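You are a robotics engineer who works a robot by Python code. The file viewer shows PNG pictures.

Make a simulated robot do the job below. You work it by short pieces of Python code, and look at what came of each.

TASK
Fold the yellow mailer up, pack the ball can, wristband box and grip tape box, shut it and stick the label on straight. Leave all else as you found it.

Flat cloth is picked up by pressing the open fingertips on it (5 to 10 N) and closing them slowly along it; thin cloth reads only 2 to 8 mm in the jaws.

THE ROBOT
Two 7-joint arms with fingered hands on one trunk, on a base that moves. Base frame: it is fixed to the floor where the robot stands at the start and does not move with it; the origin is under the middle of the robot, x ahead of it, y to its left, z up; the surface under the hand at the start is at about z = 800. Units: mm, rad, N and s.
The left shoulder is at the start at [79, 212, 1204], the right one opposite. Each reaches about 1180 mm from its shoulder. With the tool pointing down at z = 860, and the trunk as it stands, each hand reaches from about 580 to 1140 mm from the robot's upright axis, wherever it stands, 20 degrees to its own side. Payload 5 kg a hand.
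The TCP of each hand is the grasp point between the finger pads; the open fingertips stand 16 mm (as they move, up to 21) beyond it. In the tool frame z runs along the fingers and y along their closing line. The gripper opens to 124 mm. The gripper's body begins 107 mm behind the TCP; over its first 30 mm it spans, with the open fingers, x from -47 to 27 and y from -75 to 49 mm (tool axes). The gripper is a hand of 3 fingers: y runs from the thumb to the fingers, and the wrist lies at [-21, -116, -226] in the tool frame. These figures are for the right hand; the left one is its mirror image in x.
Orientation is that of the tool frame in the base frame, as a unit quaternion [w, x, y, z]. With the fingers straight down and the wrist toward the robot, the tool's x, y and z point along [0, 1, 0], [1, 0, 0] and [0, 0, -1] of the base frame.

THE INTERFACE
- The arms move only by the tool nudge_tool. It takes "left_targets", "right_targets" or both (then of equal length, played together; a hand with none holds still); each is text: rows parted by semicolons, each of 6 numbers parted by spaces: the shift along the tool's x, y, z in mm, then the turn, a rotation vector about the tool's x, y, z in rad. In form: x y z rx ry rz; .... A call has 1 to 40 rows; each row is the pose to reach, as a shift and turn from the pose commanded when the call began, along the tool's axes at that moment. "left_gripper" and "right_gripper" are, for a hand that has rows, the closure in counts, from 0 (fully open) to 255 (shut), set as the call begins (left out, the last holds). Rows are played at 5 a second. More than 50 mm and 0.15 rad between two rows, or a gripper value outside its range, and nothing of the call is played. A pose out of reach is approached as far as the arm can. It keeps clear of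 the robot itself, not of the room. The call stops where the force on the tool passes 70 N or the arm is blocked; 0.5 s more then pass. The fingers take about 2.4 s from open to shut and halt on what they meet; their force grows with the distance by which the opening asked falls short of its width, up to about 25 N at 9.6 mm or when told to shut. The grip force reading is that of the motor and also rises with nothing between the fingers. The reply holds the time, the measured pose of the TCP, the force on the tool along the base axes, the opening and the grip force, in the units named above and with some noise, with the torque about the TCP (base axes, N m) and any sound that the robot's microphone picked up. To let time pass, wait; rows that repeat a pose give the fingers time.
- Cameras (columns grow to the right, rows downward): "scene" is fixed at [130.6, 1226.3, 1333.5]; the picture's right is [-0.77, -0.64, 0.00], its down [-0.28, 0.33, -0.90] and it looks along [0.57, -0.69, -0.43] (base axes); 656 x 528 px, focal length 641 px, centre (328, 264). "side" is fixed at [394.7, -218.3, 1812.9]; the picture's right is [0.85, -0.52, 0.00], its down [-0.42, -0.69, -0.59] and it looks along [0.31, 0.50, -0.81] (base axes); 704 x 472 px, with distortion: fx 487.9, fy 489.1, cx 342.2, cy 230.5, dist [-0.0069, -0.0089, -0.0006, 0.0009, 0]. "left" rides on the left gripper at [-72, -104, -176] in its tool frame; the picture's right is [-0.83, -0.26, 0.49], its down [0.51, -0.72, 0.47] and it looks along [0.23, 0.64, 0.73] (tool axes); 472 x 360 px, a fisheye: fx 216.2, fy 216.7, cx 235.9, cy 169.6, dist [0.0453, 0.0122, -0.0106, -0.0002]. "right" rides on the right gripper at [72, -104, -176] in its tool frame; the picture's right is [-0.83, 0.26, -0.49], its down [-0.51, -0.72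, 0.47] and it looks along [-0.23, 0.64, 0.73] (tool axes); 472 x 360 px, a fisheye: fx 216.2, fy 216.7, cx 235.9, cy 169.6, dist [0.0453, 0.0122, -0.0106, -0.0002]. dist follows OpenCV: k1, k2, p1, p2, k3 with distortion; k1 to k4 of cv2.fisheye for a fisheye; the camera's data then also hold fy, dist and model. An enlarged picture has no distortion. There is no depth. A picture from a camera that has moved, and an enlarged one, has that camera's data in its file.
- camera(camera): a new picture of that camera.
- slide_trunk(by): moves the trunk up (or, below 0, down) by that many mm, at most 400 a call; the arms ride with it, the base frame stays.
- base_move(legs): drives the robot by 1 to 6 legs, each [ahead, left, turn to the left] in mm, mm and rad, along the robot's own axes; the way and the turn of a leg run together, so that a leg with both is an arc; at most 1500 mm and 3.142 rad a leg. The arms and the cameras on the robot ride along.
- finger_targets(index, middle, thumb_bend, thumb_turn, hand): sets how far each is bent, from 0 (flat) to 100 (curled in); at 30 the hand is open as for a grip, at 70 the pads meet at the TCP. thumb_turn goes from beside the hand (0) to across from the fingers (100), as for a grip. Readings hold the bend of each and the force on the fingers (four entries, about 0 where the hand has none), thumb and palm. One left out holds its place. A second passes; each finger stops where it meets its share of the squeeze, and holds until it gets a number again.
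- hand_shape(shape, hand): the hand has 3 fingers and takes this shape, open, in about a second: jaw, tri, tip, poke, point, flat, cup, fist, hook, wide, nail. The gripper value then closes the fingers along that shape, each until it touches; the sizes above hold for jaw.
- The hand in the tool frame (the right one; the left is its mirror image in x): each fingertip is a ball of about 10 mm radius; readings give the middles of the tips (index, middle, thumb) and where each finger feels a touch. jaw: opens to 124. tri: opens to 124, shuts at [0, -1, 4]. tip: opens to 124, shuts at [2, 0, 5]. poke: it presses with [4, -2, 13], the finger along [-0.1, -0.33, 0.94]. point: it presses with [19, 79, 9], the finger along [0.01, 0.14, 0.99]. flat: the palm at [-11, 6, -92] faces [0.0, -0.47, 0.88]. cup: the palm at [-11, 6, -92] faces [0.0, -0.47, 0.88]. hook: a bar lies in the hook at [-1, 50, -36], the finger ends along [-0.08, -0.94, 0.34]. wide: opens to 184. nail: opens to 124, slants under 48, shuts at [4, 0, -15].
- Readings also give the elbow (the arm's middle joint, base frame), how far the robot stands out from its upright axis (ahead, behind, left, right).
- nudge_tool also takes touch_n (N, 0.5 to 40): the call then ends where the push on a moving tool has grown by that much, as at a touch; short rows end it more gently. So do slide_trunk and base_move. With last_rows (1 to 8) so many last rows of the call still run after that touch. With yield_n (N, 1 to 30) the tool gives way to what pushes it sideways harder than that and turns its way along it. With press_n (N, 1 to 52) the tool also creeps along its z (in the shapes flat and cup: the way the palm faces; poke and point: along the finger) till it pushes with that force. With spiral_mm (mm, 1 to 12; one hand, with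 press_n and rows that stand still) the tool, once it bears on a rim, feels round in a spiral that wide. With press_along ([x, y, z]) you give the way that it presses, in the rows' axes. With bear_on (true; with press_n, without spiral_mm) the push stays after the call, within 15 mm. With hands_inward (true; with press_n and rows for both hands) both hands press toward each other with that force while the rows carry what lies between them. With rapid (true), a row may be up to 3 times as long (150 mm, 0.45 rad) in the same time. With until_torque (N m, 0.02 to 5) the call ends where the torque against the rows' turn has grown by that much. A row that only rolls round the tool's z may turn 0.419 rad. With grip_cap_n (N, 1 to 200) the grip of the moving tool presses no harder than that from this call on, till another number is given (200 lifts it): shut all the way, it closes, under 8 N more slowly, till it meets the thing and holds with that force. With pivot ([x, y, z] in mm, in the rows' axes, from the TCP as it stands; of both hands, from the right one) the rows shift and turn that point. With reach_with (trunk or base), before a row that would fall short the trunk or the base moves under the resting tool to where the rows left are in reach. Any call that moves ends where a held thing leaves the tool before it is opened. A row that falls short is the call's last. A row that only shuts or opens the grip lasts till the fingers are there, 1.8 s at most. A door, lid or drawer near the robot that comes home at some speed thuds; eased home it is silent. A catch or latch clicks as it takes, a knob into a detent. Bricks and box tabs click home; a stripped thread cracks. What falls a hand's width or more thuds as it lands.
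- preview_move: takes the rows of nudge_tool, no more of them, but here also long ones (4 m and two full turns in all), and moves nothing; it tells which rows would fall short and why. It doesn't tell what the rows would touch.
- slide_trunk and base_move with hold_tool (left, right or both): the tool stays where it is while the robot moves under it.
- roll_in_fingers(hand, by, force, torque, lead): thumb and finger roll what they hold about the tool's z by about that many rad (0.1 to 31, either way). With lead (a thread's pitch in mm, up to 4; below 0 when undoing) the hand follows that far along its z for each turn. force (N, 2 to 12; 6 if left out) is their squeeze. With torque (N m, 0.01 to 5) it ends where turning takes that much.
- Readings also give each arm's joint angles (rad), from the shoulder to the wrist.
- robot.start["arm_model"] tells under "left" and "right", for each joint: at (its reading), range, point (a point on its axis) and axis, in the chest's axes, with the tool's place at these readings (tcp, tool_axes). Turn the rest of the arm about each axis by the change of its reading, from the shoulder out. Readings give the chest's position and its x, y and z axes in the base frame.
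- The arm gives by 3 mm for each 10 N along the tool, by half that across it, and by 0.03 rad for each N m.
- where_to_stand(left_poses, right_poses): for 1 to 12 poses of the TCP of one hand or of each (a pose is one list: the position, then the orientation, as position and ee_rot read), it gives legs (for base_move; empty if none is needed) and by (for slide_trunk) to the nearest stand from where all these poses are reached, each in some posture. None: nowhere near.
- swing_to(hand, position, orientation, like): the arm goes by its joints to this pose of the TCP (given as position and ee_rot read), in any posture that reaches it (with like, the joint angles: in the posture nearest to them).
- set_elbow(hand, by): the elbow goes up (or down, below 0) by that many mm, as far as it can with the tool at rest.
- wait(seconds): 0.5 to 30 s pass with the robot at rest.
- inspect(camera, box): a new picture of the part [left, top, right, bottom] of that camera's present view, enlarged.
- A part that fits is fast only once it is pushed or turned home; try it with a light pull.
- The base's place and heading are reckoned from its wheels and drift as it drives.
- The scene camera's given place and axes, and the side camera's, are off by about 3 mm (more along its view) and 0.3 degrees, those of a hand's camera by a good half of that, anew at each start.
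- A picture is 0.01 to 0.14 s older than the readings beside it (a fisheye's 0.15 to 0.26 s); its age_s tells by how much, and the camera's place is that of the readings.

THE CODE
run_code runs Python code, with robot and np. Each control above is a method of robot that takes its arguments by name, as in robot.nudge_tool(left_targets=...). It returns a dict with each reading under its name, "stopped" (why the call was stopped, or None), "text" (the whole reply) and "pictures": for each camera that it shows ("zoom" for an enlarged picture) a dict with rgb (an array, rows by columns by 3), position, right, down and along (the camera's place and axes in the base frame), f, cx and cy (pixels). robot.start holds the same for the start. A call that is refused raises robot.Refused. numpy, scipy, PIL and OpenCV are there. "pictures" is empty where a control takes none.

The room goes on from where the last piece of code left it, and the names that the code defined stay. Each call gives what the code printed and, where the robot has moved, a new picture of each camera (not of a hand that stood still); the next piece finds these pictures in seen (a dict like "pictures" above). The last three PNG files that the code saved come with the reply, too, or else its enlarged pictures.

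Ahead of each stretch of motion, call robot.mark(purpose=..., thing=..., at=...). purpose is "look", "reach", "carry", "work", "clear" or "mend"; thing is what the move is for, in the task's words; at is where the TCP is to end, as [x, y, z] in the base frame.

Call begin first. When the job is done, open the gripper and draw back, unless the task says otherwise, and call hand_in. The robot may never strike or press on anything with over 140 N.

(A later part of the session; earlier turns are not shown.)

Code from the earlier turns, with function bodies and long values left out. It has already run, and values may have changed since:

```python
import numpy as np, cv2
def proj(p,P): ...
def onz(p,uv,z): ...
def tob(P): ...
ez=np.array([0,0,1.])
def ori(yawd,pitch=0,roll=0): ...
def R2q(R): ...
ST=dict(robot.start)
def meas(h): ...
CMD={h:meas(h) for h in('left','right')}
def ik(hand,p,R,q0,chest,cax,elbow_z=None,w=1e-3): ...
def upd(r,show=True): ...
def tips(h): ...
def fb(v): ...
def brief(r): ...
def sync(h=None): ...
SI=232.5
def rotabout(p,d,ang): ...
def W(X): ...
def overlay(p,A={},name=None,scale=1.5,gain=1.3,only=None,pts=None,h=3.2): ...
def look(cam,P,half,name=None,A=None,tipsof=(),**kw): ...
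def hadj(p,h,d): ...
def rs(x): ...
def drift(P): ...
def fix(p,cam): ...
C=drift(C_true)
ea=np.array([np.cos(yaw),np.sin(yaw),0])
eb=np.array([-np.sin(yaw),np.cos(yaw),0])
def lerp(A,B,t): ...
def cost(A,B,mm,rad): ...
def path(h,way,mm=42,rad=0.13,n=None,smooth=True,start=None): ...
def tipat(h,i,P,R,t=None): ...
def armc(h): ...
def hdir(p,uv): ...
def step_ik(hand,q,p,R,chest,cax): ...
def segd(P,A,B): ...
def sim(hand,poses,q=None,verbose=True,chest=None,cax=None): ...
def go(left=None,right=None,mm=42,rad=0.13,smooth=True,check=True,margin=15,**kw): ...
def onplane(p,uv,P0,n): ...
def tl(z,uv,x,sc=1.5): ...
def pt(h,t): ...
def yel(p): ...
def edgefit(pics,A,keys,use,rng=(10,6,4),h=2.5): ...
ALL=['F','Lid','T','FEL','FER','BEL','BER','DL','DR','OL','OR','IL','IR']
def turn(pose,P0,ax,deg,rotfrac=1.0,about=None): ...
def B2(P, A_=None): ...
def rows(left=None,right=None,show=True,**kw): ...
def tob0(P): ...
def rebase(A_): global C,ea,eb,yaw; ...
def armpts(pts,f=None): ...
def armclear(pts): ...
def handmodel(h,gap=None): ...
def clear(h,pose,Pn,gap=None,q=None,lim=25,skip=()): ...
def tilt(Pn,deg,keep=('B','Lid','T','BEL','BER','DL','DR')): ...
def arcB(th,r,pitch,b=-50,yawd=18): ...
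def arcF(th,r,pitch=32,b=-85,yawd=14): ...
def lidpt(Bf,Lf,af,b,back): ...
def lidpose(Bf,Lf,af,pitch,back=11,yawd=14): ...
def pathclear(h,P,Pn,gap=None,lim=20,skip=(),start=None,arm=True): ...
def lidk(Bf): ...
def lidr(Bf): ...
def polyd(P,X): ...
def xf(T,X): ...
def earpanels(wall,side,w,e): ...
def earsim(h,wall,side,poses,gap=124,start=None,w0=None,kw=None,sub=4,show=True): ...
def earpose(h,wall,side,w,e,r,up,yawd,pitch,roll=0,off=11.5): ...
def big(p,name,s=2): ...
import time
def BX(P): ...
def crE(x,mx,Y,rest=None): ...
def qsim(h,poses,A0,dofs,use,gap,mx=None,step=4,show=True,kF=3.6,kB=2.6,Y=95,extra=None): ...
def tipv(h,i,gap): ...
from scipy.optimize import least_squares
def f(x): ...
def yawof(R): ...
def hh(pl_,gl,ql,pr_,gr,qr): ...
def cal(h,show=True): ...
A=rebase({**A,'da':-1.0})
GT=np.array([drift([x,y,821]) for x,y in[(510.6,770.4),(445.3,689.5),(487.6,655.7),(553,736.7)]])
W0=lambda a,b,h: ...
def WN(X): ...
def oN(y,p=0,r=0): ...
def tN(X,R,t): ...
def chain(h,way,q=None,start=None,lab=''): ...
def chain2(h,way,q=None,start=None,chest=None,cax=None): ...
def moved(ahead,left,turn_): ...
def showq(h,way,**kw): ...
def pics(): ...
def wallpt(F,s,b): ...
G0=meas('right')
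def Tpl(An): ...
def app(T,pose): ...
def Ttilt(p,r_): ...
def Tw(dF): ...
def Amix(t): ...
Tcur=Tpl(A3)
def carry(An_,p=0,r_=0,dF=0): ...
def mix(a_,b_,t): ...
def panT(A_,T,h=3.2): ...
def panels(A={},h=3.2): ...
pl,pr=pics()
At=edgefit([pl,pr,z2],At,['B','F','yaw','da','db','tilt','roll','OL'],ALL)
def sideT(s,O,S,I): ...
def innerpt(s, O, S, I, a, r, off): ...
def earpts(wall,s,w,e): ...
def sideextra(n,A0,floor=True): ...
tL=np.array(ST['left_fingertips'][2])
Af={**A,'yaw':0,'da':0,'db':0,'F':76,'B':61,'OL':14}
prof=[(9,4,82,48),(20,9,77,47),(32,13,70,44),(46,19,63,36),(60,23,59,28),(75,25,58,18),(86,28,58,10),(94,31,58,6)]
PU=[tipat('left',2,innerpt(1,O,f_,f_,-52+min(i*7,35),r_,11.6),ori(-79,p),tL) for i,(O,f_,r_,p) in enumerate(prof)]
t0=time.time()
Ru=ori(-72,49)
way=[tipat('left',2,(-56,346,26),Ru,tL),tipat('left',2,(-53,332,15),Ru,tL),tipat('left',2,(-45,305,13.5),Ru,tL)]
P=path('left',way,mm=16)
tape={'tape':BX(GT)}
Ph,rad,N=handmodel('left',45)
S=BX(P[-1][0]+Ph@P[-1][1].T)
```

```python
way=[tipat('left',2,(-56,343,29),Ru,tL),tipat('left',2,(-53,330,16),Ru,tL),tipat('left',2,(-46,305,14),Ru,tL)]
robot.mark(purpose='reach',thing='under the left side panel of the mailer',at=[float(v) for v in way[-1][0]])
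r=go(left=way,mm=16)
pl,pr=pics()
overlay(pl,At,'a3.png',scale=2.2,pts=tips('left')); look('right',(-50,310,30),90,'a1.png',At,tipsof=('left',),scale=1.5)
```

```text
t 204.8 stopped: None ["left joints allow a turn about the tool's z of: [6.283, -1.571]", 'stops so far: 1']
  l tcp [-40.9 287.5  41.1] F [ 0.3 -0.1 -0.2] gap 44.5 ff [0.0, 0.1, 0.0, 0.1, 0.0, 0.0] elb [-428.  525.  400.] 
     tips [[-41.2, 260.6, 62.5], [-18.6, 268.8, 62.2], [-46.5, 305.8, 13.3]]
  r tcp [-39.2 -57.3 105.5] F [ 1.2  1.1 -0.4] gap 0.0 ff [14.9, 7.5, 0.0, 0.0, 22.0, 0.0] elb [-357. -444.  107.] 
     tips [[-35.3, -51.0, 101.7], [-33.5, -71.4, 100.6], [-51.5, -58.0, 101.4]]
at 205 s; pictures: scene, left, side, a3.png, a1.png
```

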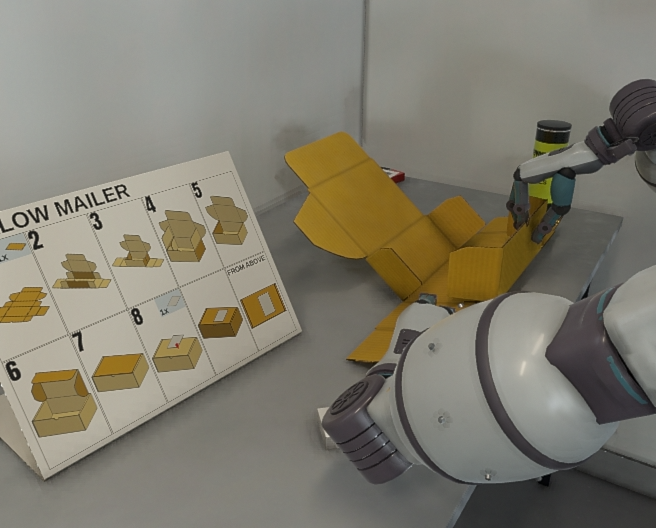

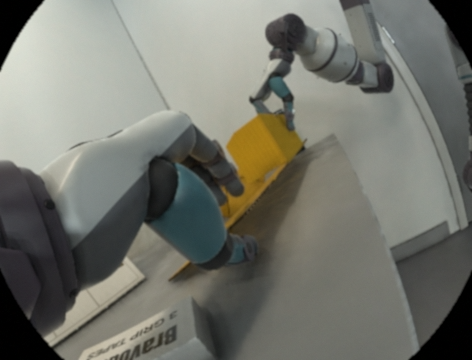

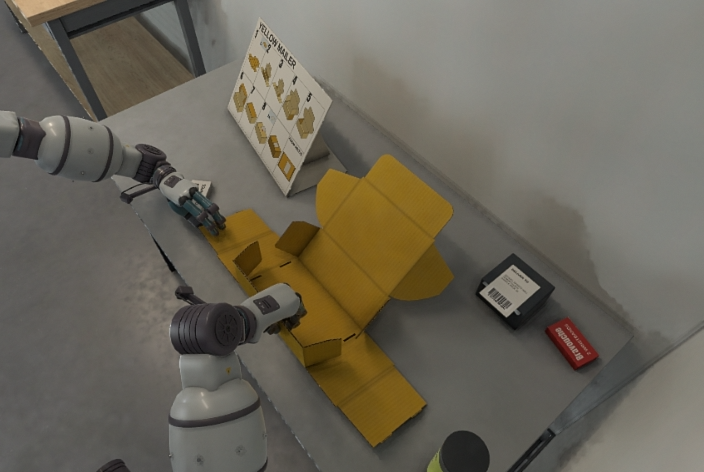

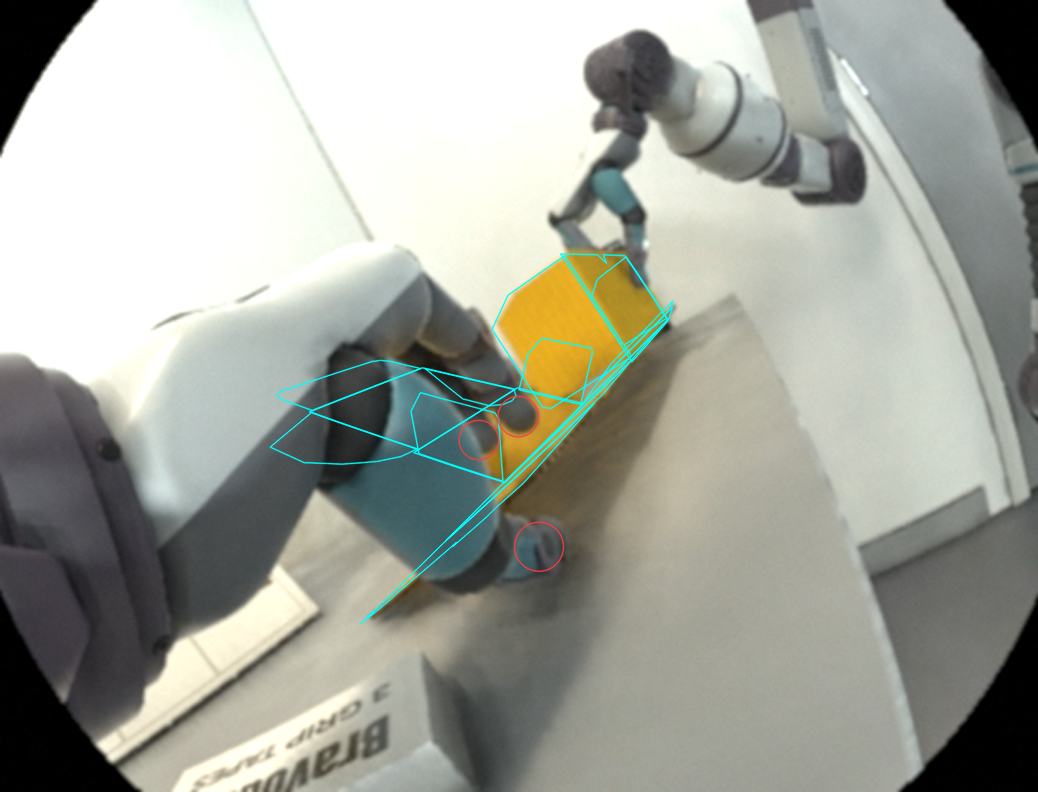

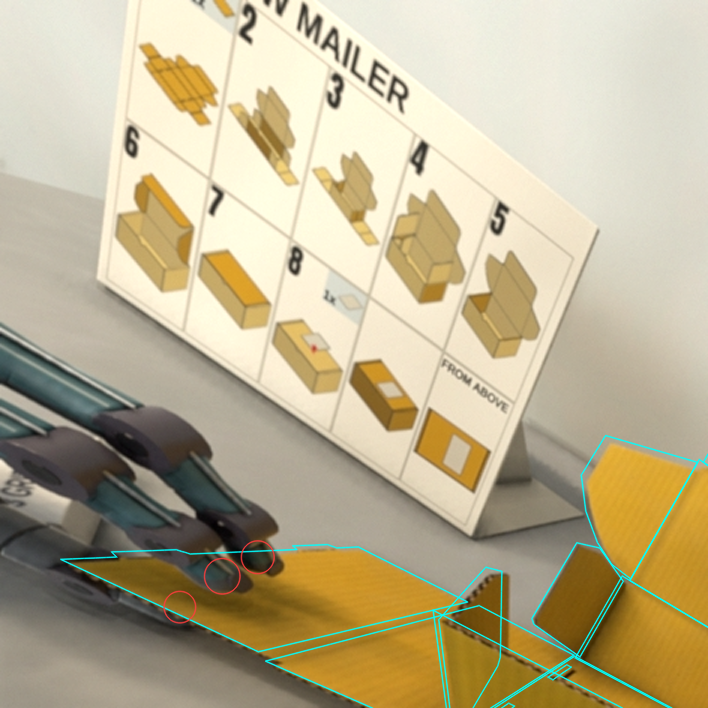

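```python
cal('left');cal('right')
An={'yaw':4.1,'da':29.,'db':-3.}
Rflat=carry(An,0,0,7.3); Rflat=(Rflat[0]-[0,0,2.5],Rflat[1])
Gblank=(np.linalg.inv(Tcur),G0,C.copy(),ea.copy(),eb.copy())
A=rebase({**A,**An,'F':76,'B':60}); print(tob(Rflat[0]).round(0),[tob(t).round(0) for t in tips('left')])
def thumbpose(O,f_,r_,p,a,y=-79): return tipat('left',2,innerpt(1,O,f_,f_,a,r_,11.6),ori(y,p),tL)
LW=[tipat('left',2,(-50,310,24),ori(-77,49),tL),thumbpose(18,8,76,47,-46)]
robot.mark(purpose='work',thing='raise the left side wall of the mailer',at=[float(v) for v in thumbpose(94,21,45,2,-15)[0]])
r=go(left=LW,right=[Rflat],mm=10,rad=0.06)
pl,pr=pics(); z2=look('side',(0,50,80),330)
A3=edgefit([pl,pr,z2],{**A,'OL':18,'SL':8,'IL':8},['B','F','yaw','da','db','OL','SL'],ALL)
overlay(pr,A3,'a1.png',scale=2.2,pts=tips('left')+tips('right'));overlay(pl,A3,'a3.png',scale=2.2,pts=tips('left')+tips('right')); overlay(z2,A3,'a2.png',scale=1.5)
```

```text
cmd-meas left [ 0.3 -1.2  0.7]
cmd-meas right [ 1.4  0.3 -0.6]
[-93. -41.  70.] [array([-51., 268.,  62.]), array([-28., 275.,  62.]), array([-53., 313.,  13.])]
t 206.5 stopped: None ["left joints allow a turn about the tool's z of: [6.283, -4.887]", "right joints allow a turn about the tool's z of: [1.571, -5.411]", 'stops so far: 1']
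  l tcp [-42.8 278.1  94.6] F [-0.4  0.8 -1.5] gap 45.0 ff [0.0, 0.0, 0.1, 0.1, 1.0, 0.0] elb [-422.  572.  428.] 
     tips [[-46.5, 250.7, 115.0], [-23.0, 256.1, 114.9], [-46.5, 298.2, 66.8]]
  r tcp [-95.5 -41.3  70. ] F [-0.3 -0.4  0.6] gap 0.0 ff [18.9, 5.2, 0.0, 0.1, 23.4, 0.1] elb [-453. -421.   99.] 
     tips [[-91.3, -28.0, 65.2], [-91.3, -57.8, 66.9], [-108.1, -40.5, 63.2]]
fit {'B': 51.77, 'F': 79.03, 'yaw': -2.74, 'da': -6.11, 'db': 0.88, 'OL': 23.73, 'SL': -8.02} 456 med 1.34
at 207 s; pictures: scene, right, left, side, a1.png, a3.png, a2.png
```

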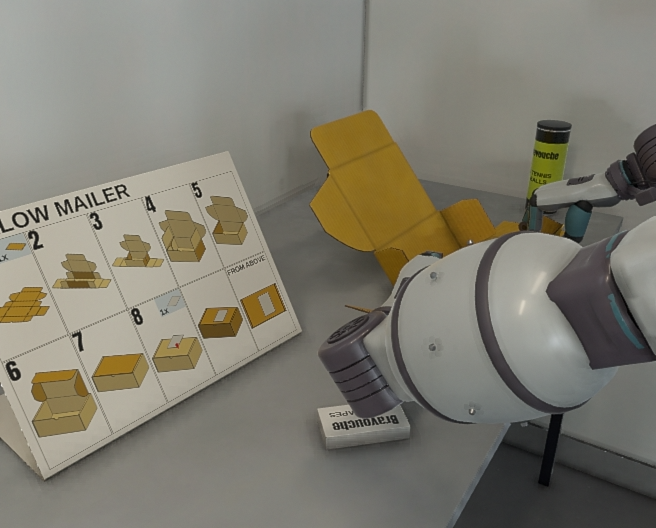

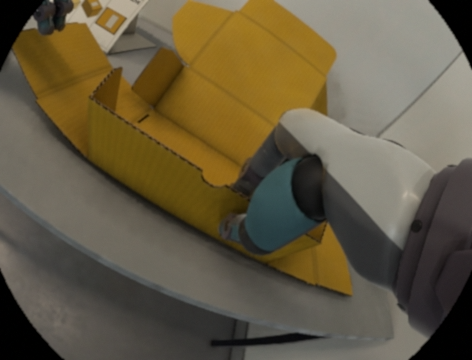

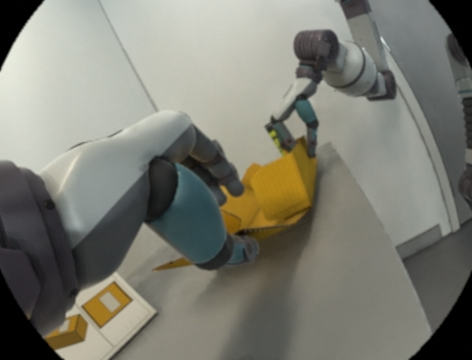

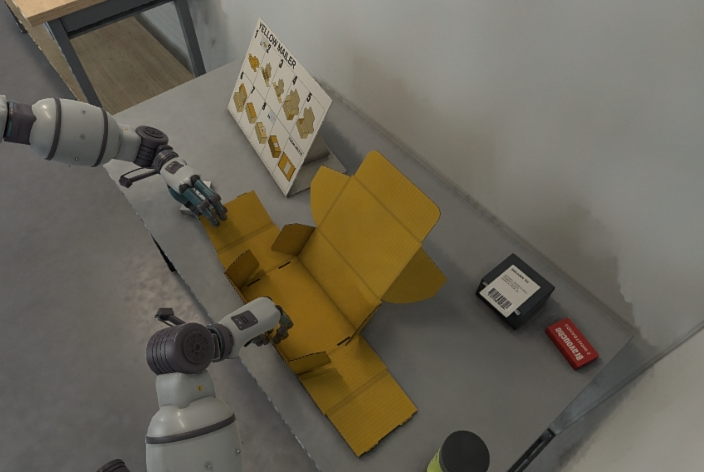

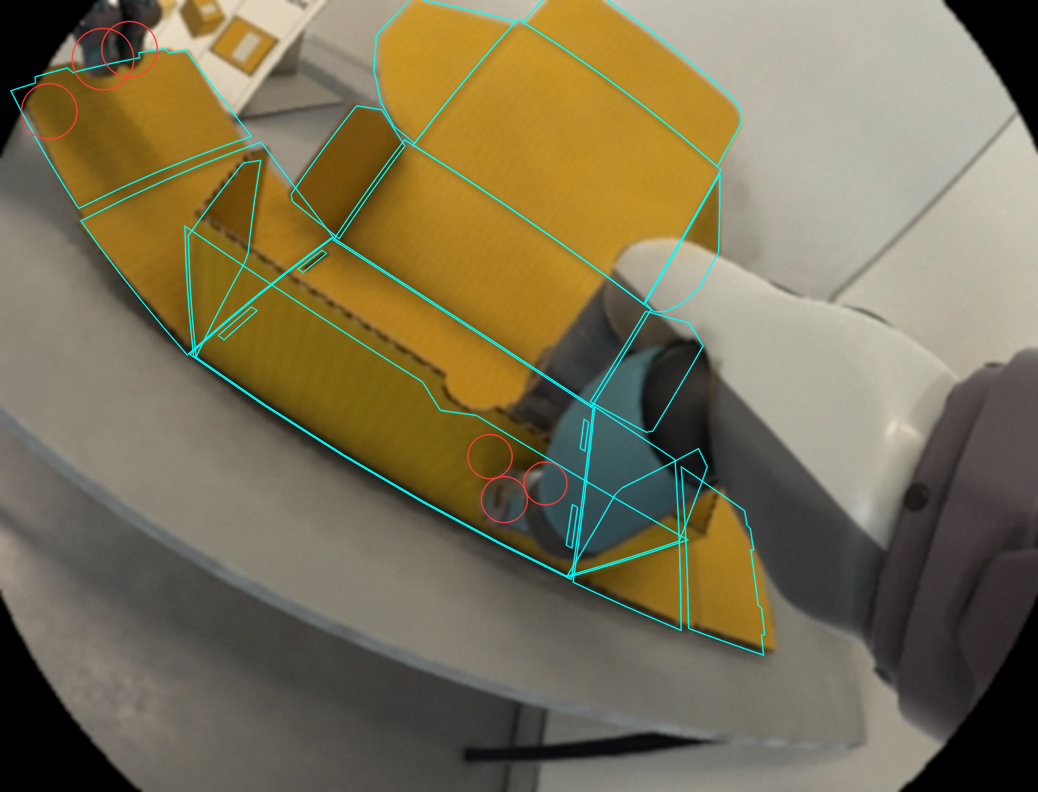

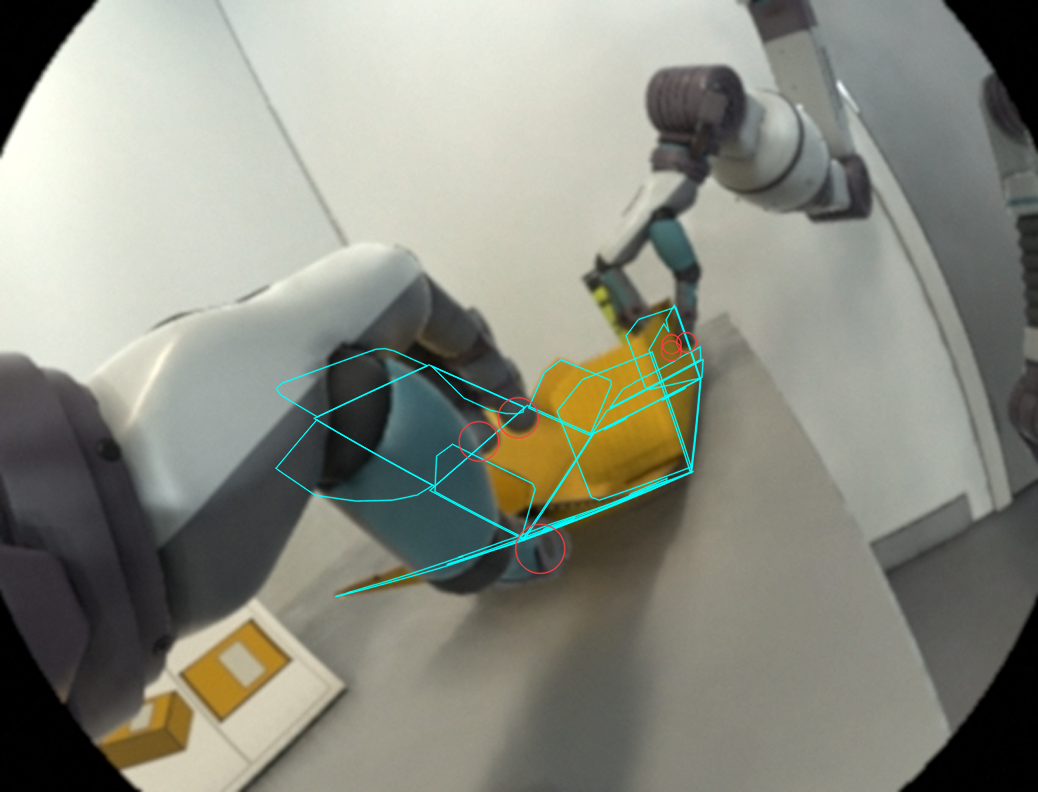

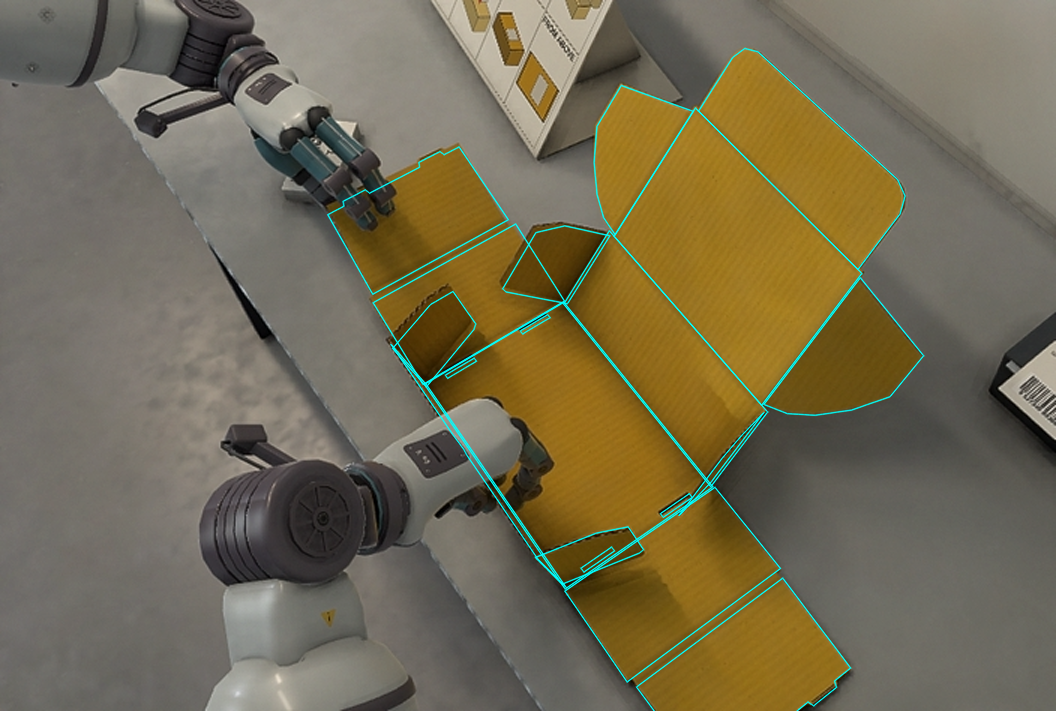

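```python
At=edgefit([pl,pr,z2],{**A3,'tilt':3,'roll':0,'OL':18,'SL':4,'IL':4,'B':56},['B','F','yaw','da','db','OL','SL','tilt','roll'],ALL)
cal('right'); p,R=CMD['right']; dn=(R.T@-ez)
robot.mark(purpose='work',thing='press the mailer flat on the table',at=[float(v) for v in p-[0,0,8]])
r=rows(right=[CMD['right']]*3,press_n=9,press_along=[float(v) for v in dn],bear_on=True)
pl,pr=pics(); z2=look('side',(0,50,80),330)
At=edgefit([pl,pr,z2],{**At,'tilt':0,'roll':0},['B','F','yaw','da','db','OL','SL','IL','tilt','roll'],ALL)
overlay(pr,At,'a1.png',scale=2.2,pts=tips('left')+tips('right'));overlay(pl,At,'a3.png',scale=2.2,pts=tips('left')+tips('right')); overlay(z2,At,'a2.png',scale=1.5)
```

```text
fit {'B': 54.75, 'F': 75.73, 'yaw': -2.5, 'da': -8.95, 'db': 0.79, 'OL': 18.23, 'SL': 5.23, 'tilt': 3.91, 'roll': 0.25} 484 med 1.08
cmd-meas right [1.2 1.2 0.6]
t 207.7 stopped: None ["right joints allow a turn about the tool's z of: [1.571, -5.411]", 'stops so far: 1']
  l tcp [-42.5 277.6  94.2] F [-0.5  0.2 -1.4] gap 43.4 ff [0.1, 0.0, 0.0, 0.0, 0.9, 0.0] elb [-418.  573.  425.] 
     tips [[-46.1, 250.2, 114.6], [-22.7, 255.6, 114.6], [-45.7, 297.2, 67.0]]
  r tcp [-94.9 -39.1  61.7] F [0.4 0.  3.4] gap 0.0 ff [15.5, 7.0, 0.0, 0.0, 22.0, 0.0] elb [-452. -421.   98.] 
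     tips [[-88.1, -28.2, 58.2], [-89.4, -55.1, 57.8], [-106.7, -39.1, 55.9]]
fit {'B': 54.43, 'F': 78.63, 'yaw': -2.64, 'da': -6.85, 'db': 0.91, 'OL': 20.51, 'SL': 7.5, 'IL': 2.62, 'tilt': 0.39, 'roll': 0.16} 466 med 0.74
at 208 s; pictures: scene, right, side, a1.png, a3.png, a2.png
```

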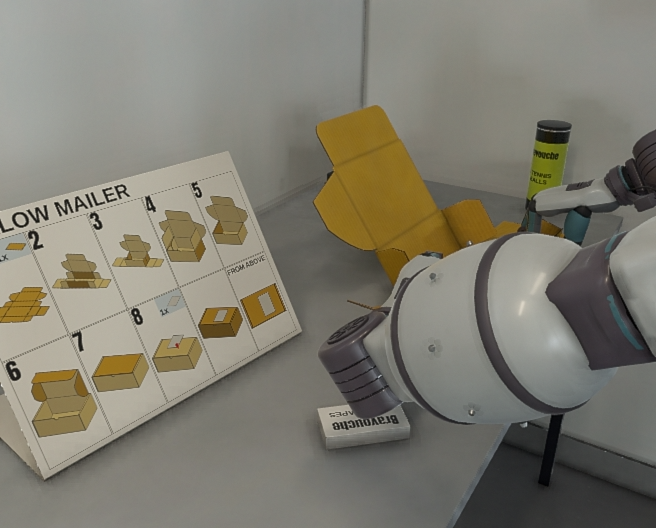

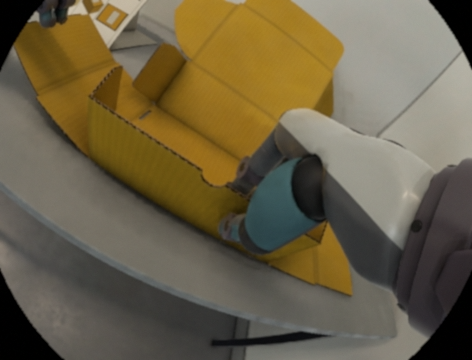

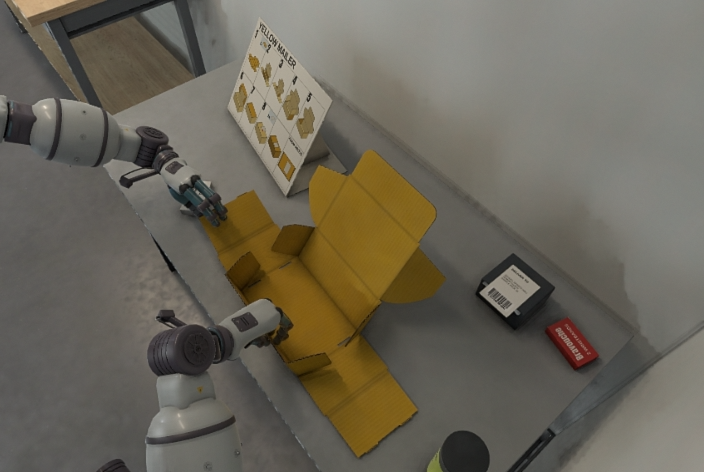

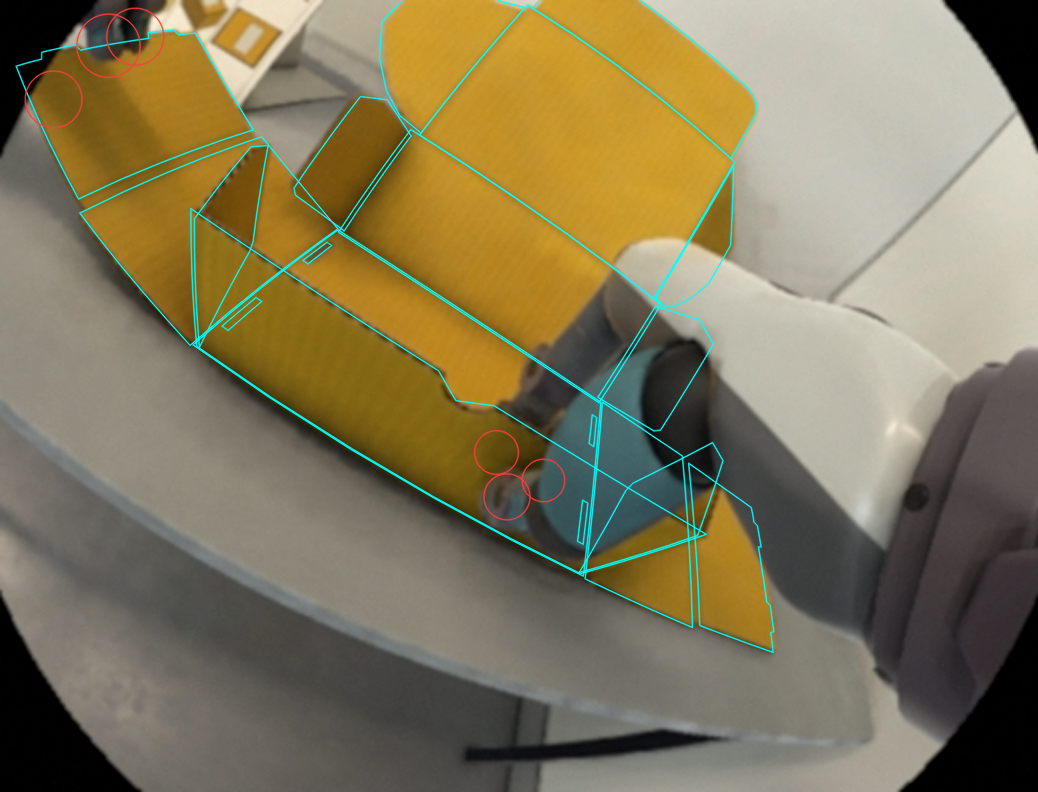

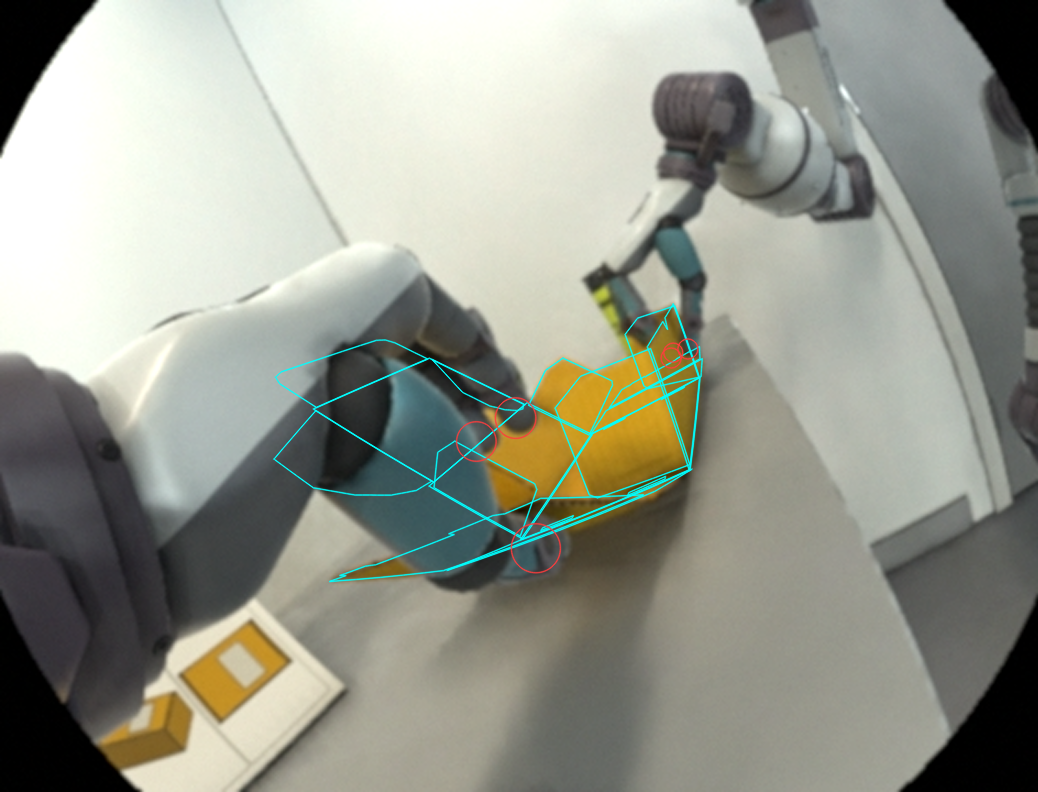

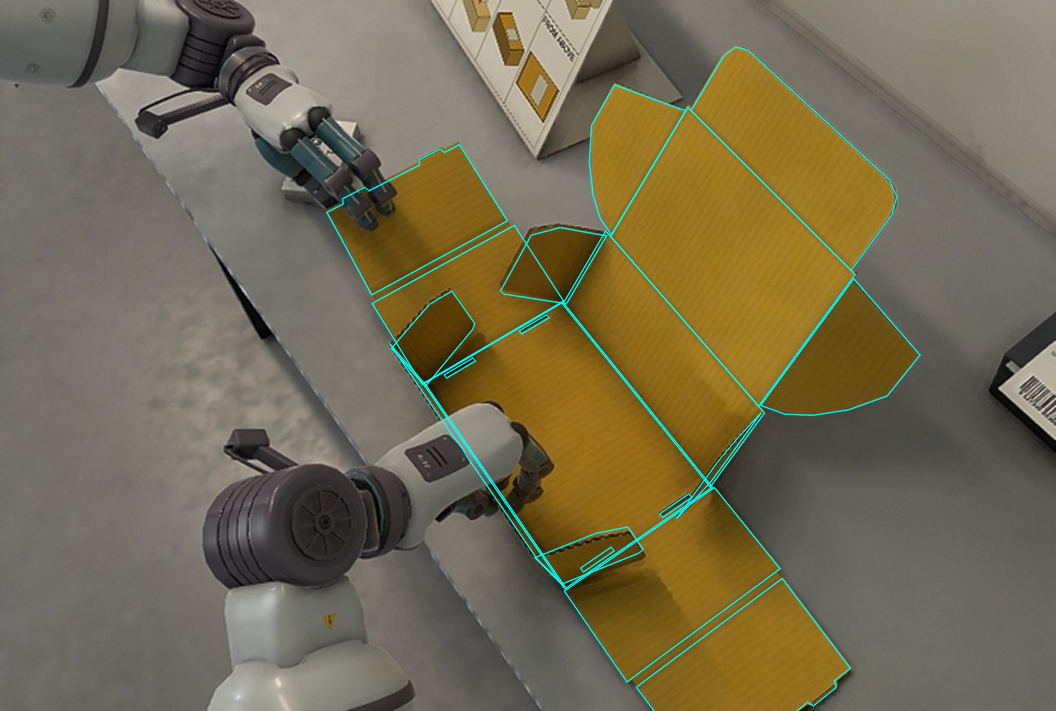

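```python
A=rebase({**A,**{k:At[k] for k in('yaw','da','db','B','F')}}); cal('left')
X=tob(tips('left')[2]); print(X.round(1))
LW=[thumbpose(32,9,74,42,-50),thumbpose(46,11,73,34,-46),thumbpose(60,13,72,26,-42)]
print([BX(p[0]+p[1]@tL).round(0).tolist() for p in LW])
robot.mark(purpose='work',thing='raise the left side wall of the mailer',at=[float(v) for v in thumbpose(94,16,72,8,-35)[0]])
r=go(left=LW,mm=16,rad=0.08)
pl,pr=pics(); z2=look('side',(0,100,80),250)
At=edgefit([pl,pr,z2],{**A,'OL':60,'SL':13,'IL':13,'roll':0,'tilt':0},['B','OL','SL','IL','yaw','da','db','roll'],ALL)
overlay(pr,At,'a1.png',scale=2.2,pts=tips('left')+tips('right'));overlay(pl,At,'a3.png',scale=2.2,pts=tips('left')+tips('right')); overlay(z2,At,'a2.png',scale=1.5)
```

```text
cmd-meas left [-0.2 -0.8  0.6]
[-52.4 294.2  67. ]
[[-50.0, 272.0, 107.0], [-46.0, 238.0, 141.0], [-42.0, 195.0, 163.0]]
t 210.6 stopped: None ["left joints allow a turn about the tool's z of: [6.109, -4.014]", 'stops so far: 1']
  l tcp [-37.4 167.7 181. ] F [ 0.6  0.5 -1. ] gap 44.9 ff [0.0, 0.0, 0.0, 0.1, 0.9, 0.0] elb [-410.  559.  525.] 
     tips [[-39.9, 134.9, 190.6], [-16.5, 140.3, 190.9], [-42.5, 195.3, 163.7]]
  r tcp [-87.5 -45.   59.9] F [-1.1  1.9 10.3] gap 0.0 ff [16.7, 8.6, 0.1, 0.0, 24.0, 0.0] elb [-429. -444.   99.] 
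     tips [[-82.2, -40.5, 56.6], [-80.3, -60.7, 56.6], [-98.1, -47.1, 54.4]]
fit {'B': 53.71, 'OL': 55.67, 'SL': 176.63, 'IL': -142.0, 'yaw': 0.34, 'da': 0.69, 'db': -4.37, 'roll': -0.05} 477 med 0.75
at 211 s; pictures: scene, left, side, a1.png, a3.png, a2.png
```

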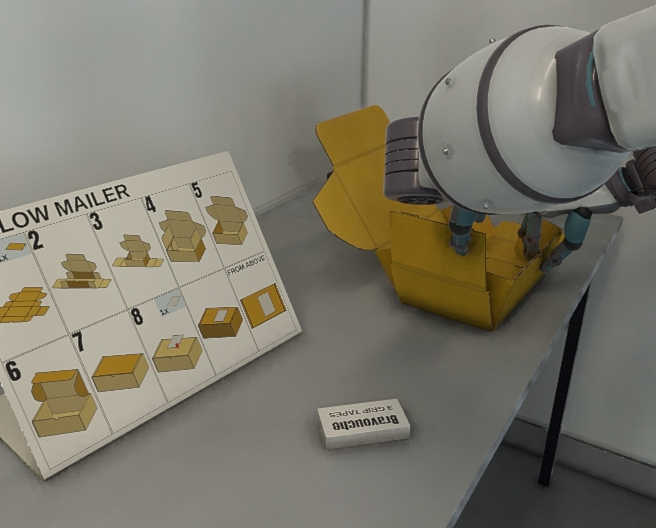

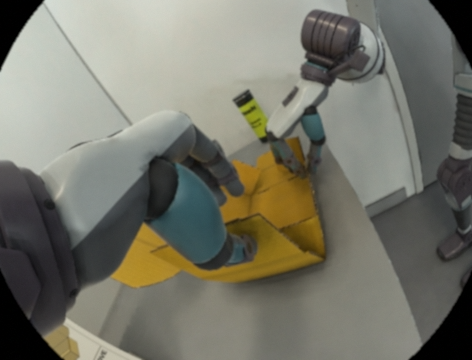

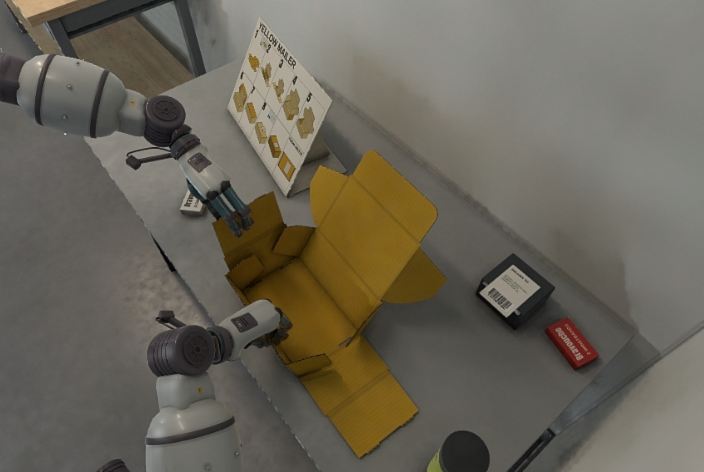

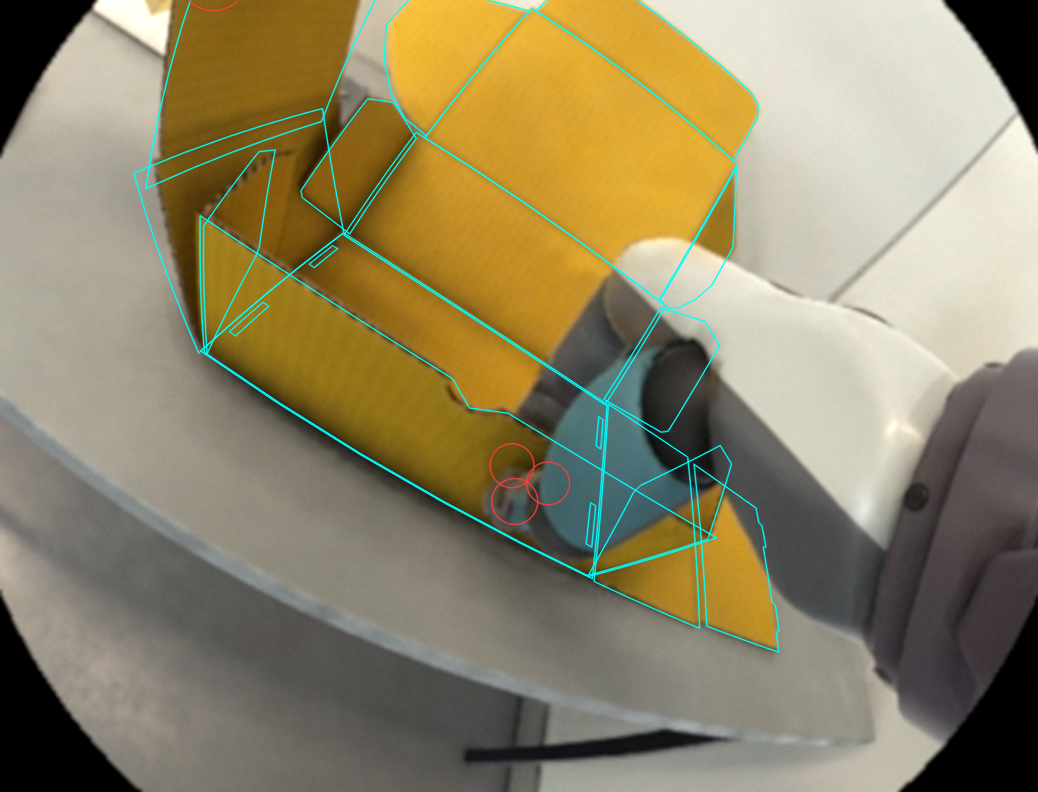

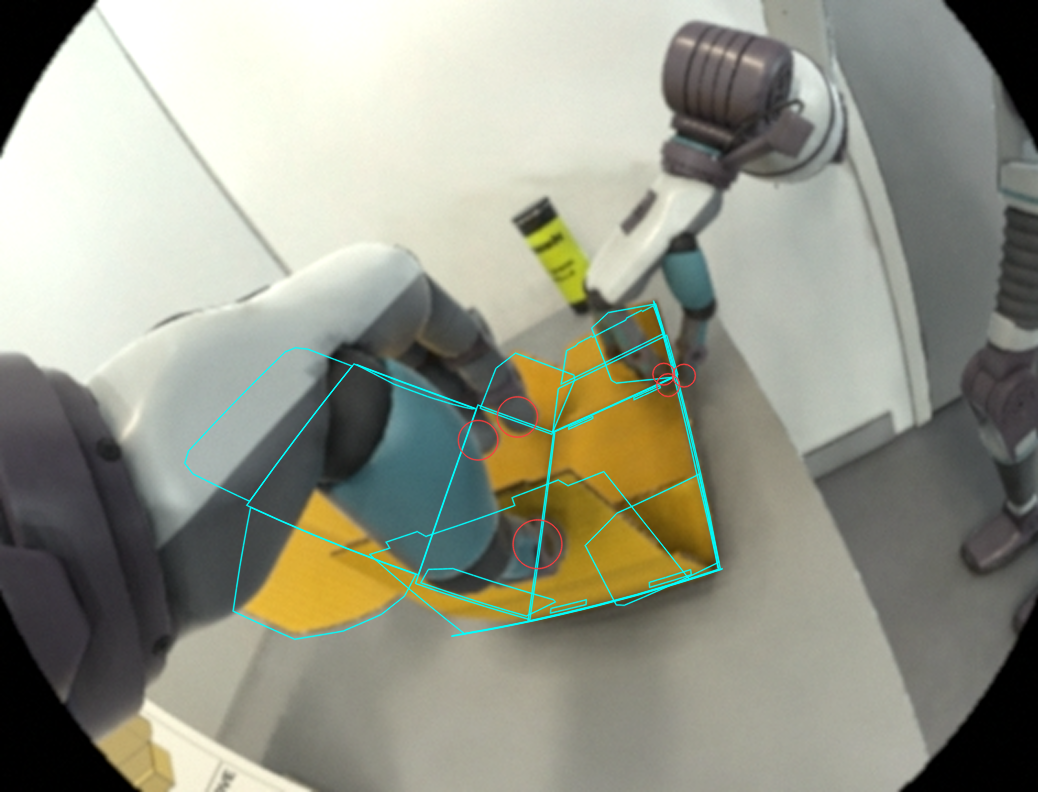

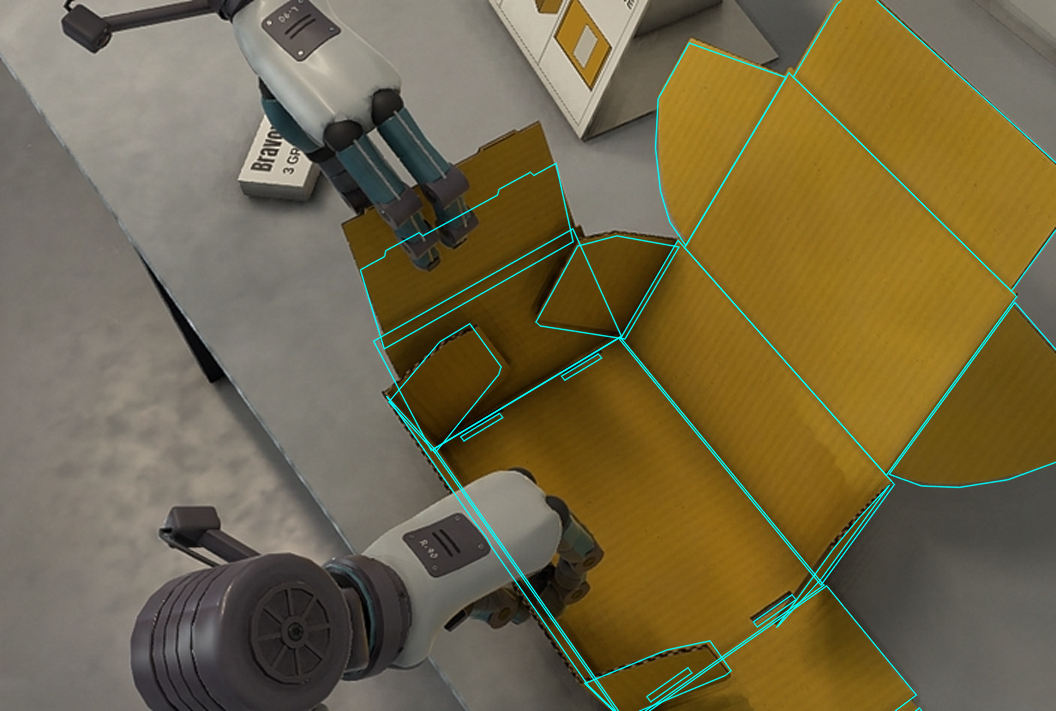

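```python
def ptfit(A_,keys,obs,tie=None):
    def mk(x):
        d={**A_,**dict(zip(keys,x))}
        for n in 'LR':
            if 'P'+n in d: d['S'+n]=d['I'+n]=d['P'+n]/2
        return d
    def f(x):
        Pn=panels(mk(x),1.6); return np.concatenate([proj(p,W(Pn[n][i]))-(np.array(uv)+.5)/s+.5 for p,n,i,uv,s in obs])
    s=least_squares(f,[A_.get(k,0)+1e-3 for k in keys],loss='soft_l1'); print({k:round(float(v),1) for k,v in zip(keys,s.x)},s.fun.round(1)); d=mk(s.x); d.pop('PL',None); d.pop('PR',None); return d
A3=ptfit({**A,'OL':60,'PL':26},['OL','PL'],[(z2,'IL',1,(342,225),1.5),(z2,'IL',10,(540,122),1.5),(z2,'OL',2,(581,228),1.5),(pl,'IL',1,(569,470),2.2)])
overlay(z2,A3,'a2.png',scale=1.5,pts=tips('left'))
T=sideT(1,A3['OL'],A3['SL'],A3['IL'])[2]; print((tob(tips('left')[2])-T[:3,3])@T[:3,:3]-[0,SI,1.6])
```

```text
{'OL': 67.7, 'PL': 8.4} [-1.3  4.3 -0.8  3.3 -0.1  2.5  3.1  0.2]
[-42.50473889  70.44775053 -11.37879804]
at 211 s; pictures: a2.png
```

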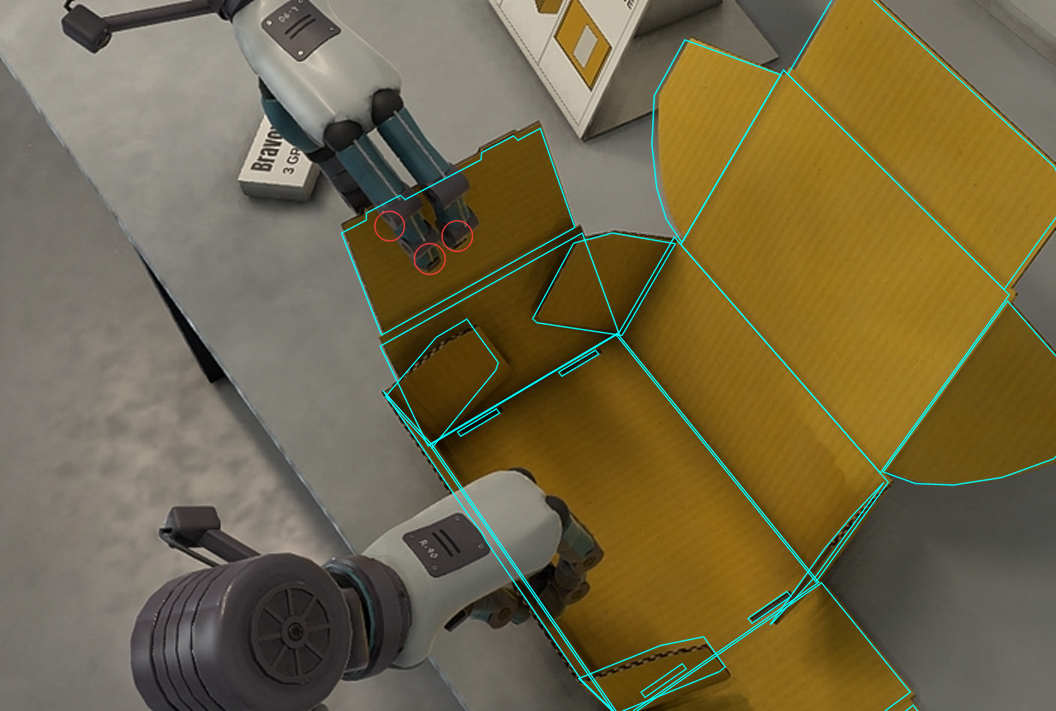

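```python
A=rebase({**A,'db':-3.5,'yaw':0.2})
LW=[thumbpose(80,6,71,20,-40),thumbpose(92,8,70,14,-38),thumbpose(95,14,70,10,-36),thumbpose(96,20,70,8,-35)]
print([BX(p[0]+p[1]@tL).round(0).tolist() for p in LW])
P=path('left',LW,mm=14,rad=.08); q,_=sim('left',P); print(hh(P[-1],45,q,meas('right'),3,ST['right_joint angles']))
r=go(left=LW,mm=14,rad=0.08)
pl,pr=pics(); z2=look('side',(0,70,100),220)
At={**A,'OL':96,'SL':20,'IL':20,'FEL':100,'BEL':105}
overlay(pr,At,'a1.png',scale=2.2,pts=tips('left')+tips('right'));look('scene',(0,100,90),160,'a3.png',At,scale=1.5); overlay(z2,At,'a2.png',scale=1.5)
```

```text
[[-40.0, 155.0, 175.0], [-38.0, 113.0, 176.0], [-36.0, 89.0, 170.0], [-35.0, 73.0, 161.0]]
left q [ 2.11  0.68 -2.33  1.9  -0.57  0.37  1.91] err 0.0 elbow [-275.  462.  630.] wrist [-36. 188. 377.] {'can': 539, 'tab': 273, 'wall': 544, 'board': 292}
(31, 'index', 'palmA')
t 213.1 stopped: None ["left joints allow a turn about the tool's z of: [5.934, -0.349]", 'stops so far: 1']
  l tcp [-29.9  39.1 169.4] F [-0.2  2.2  1. ] gap 43.6 ff [0.0, 0.1, 0.1, 0.0, 2.1, 0.0] elb [-274.  463.  630.] 
     tips [[-32.2, 4.9, 168.6], [-8.8, 10.1, 169.1], [-35.8, 70.6, 161.3]]
  r tcp [-87.5 -42.8  59.6] F [ 0.4 -3.2  8.4] gap 0.0 ff [16.0, 8.3, 0.1, 0.0, 22.6, 0.0] elb [-429. -440.   99.] 
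     tips [[-82.2, -32.7, 55.1], [-80.8, -57.8, 55.9], [-99.3, -43.6, 54.2]]
at 213 s; pictures: scene, left, side, a1.png, a3.png, a2.png
```

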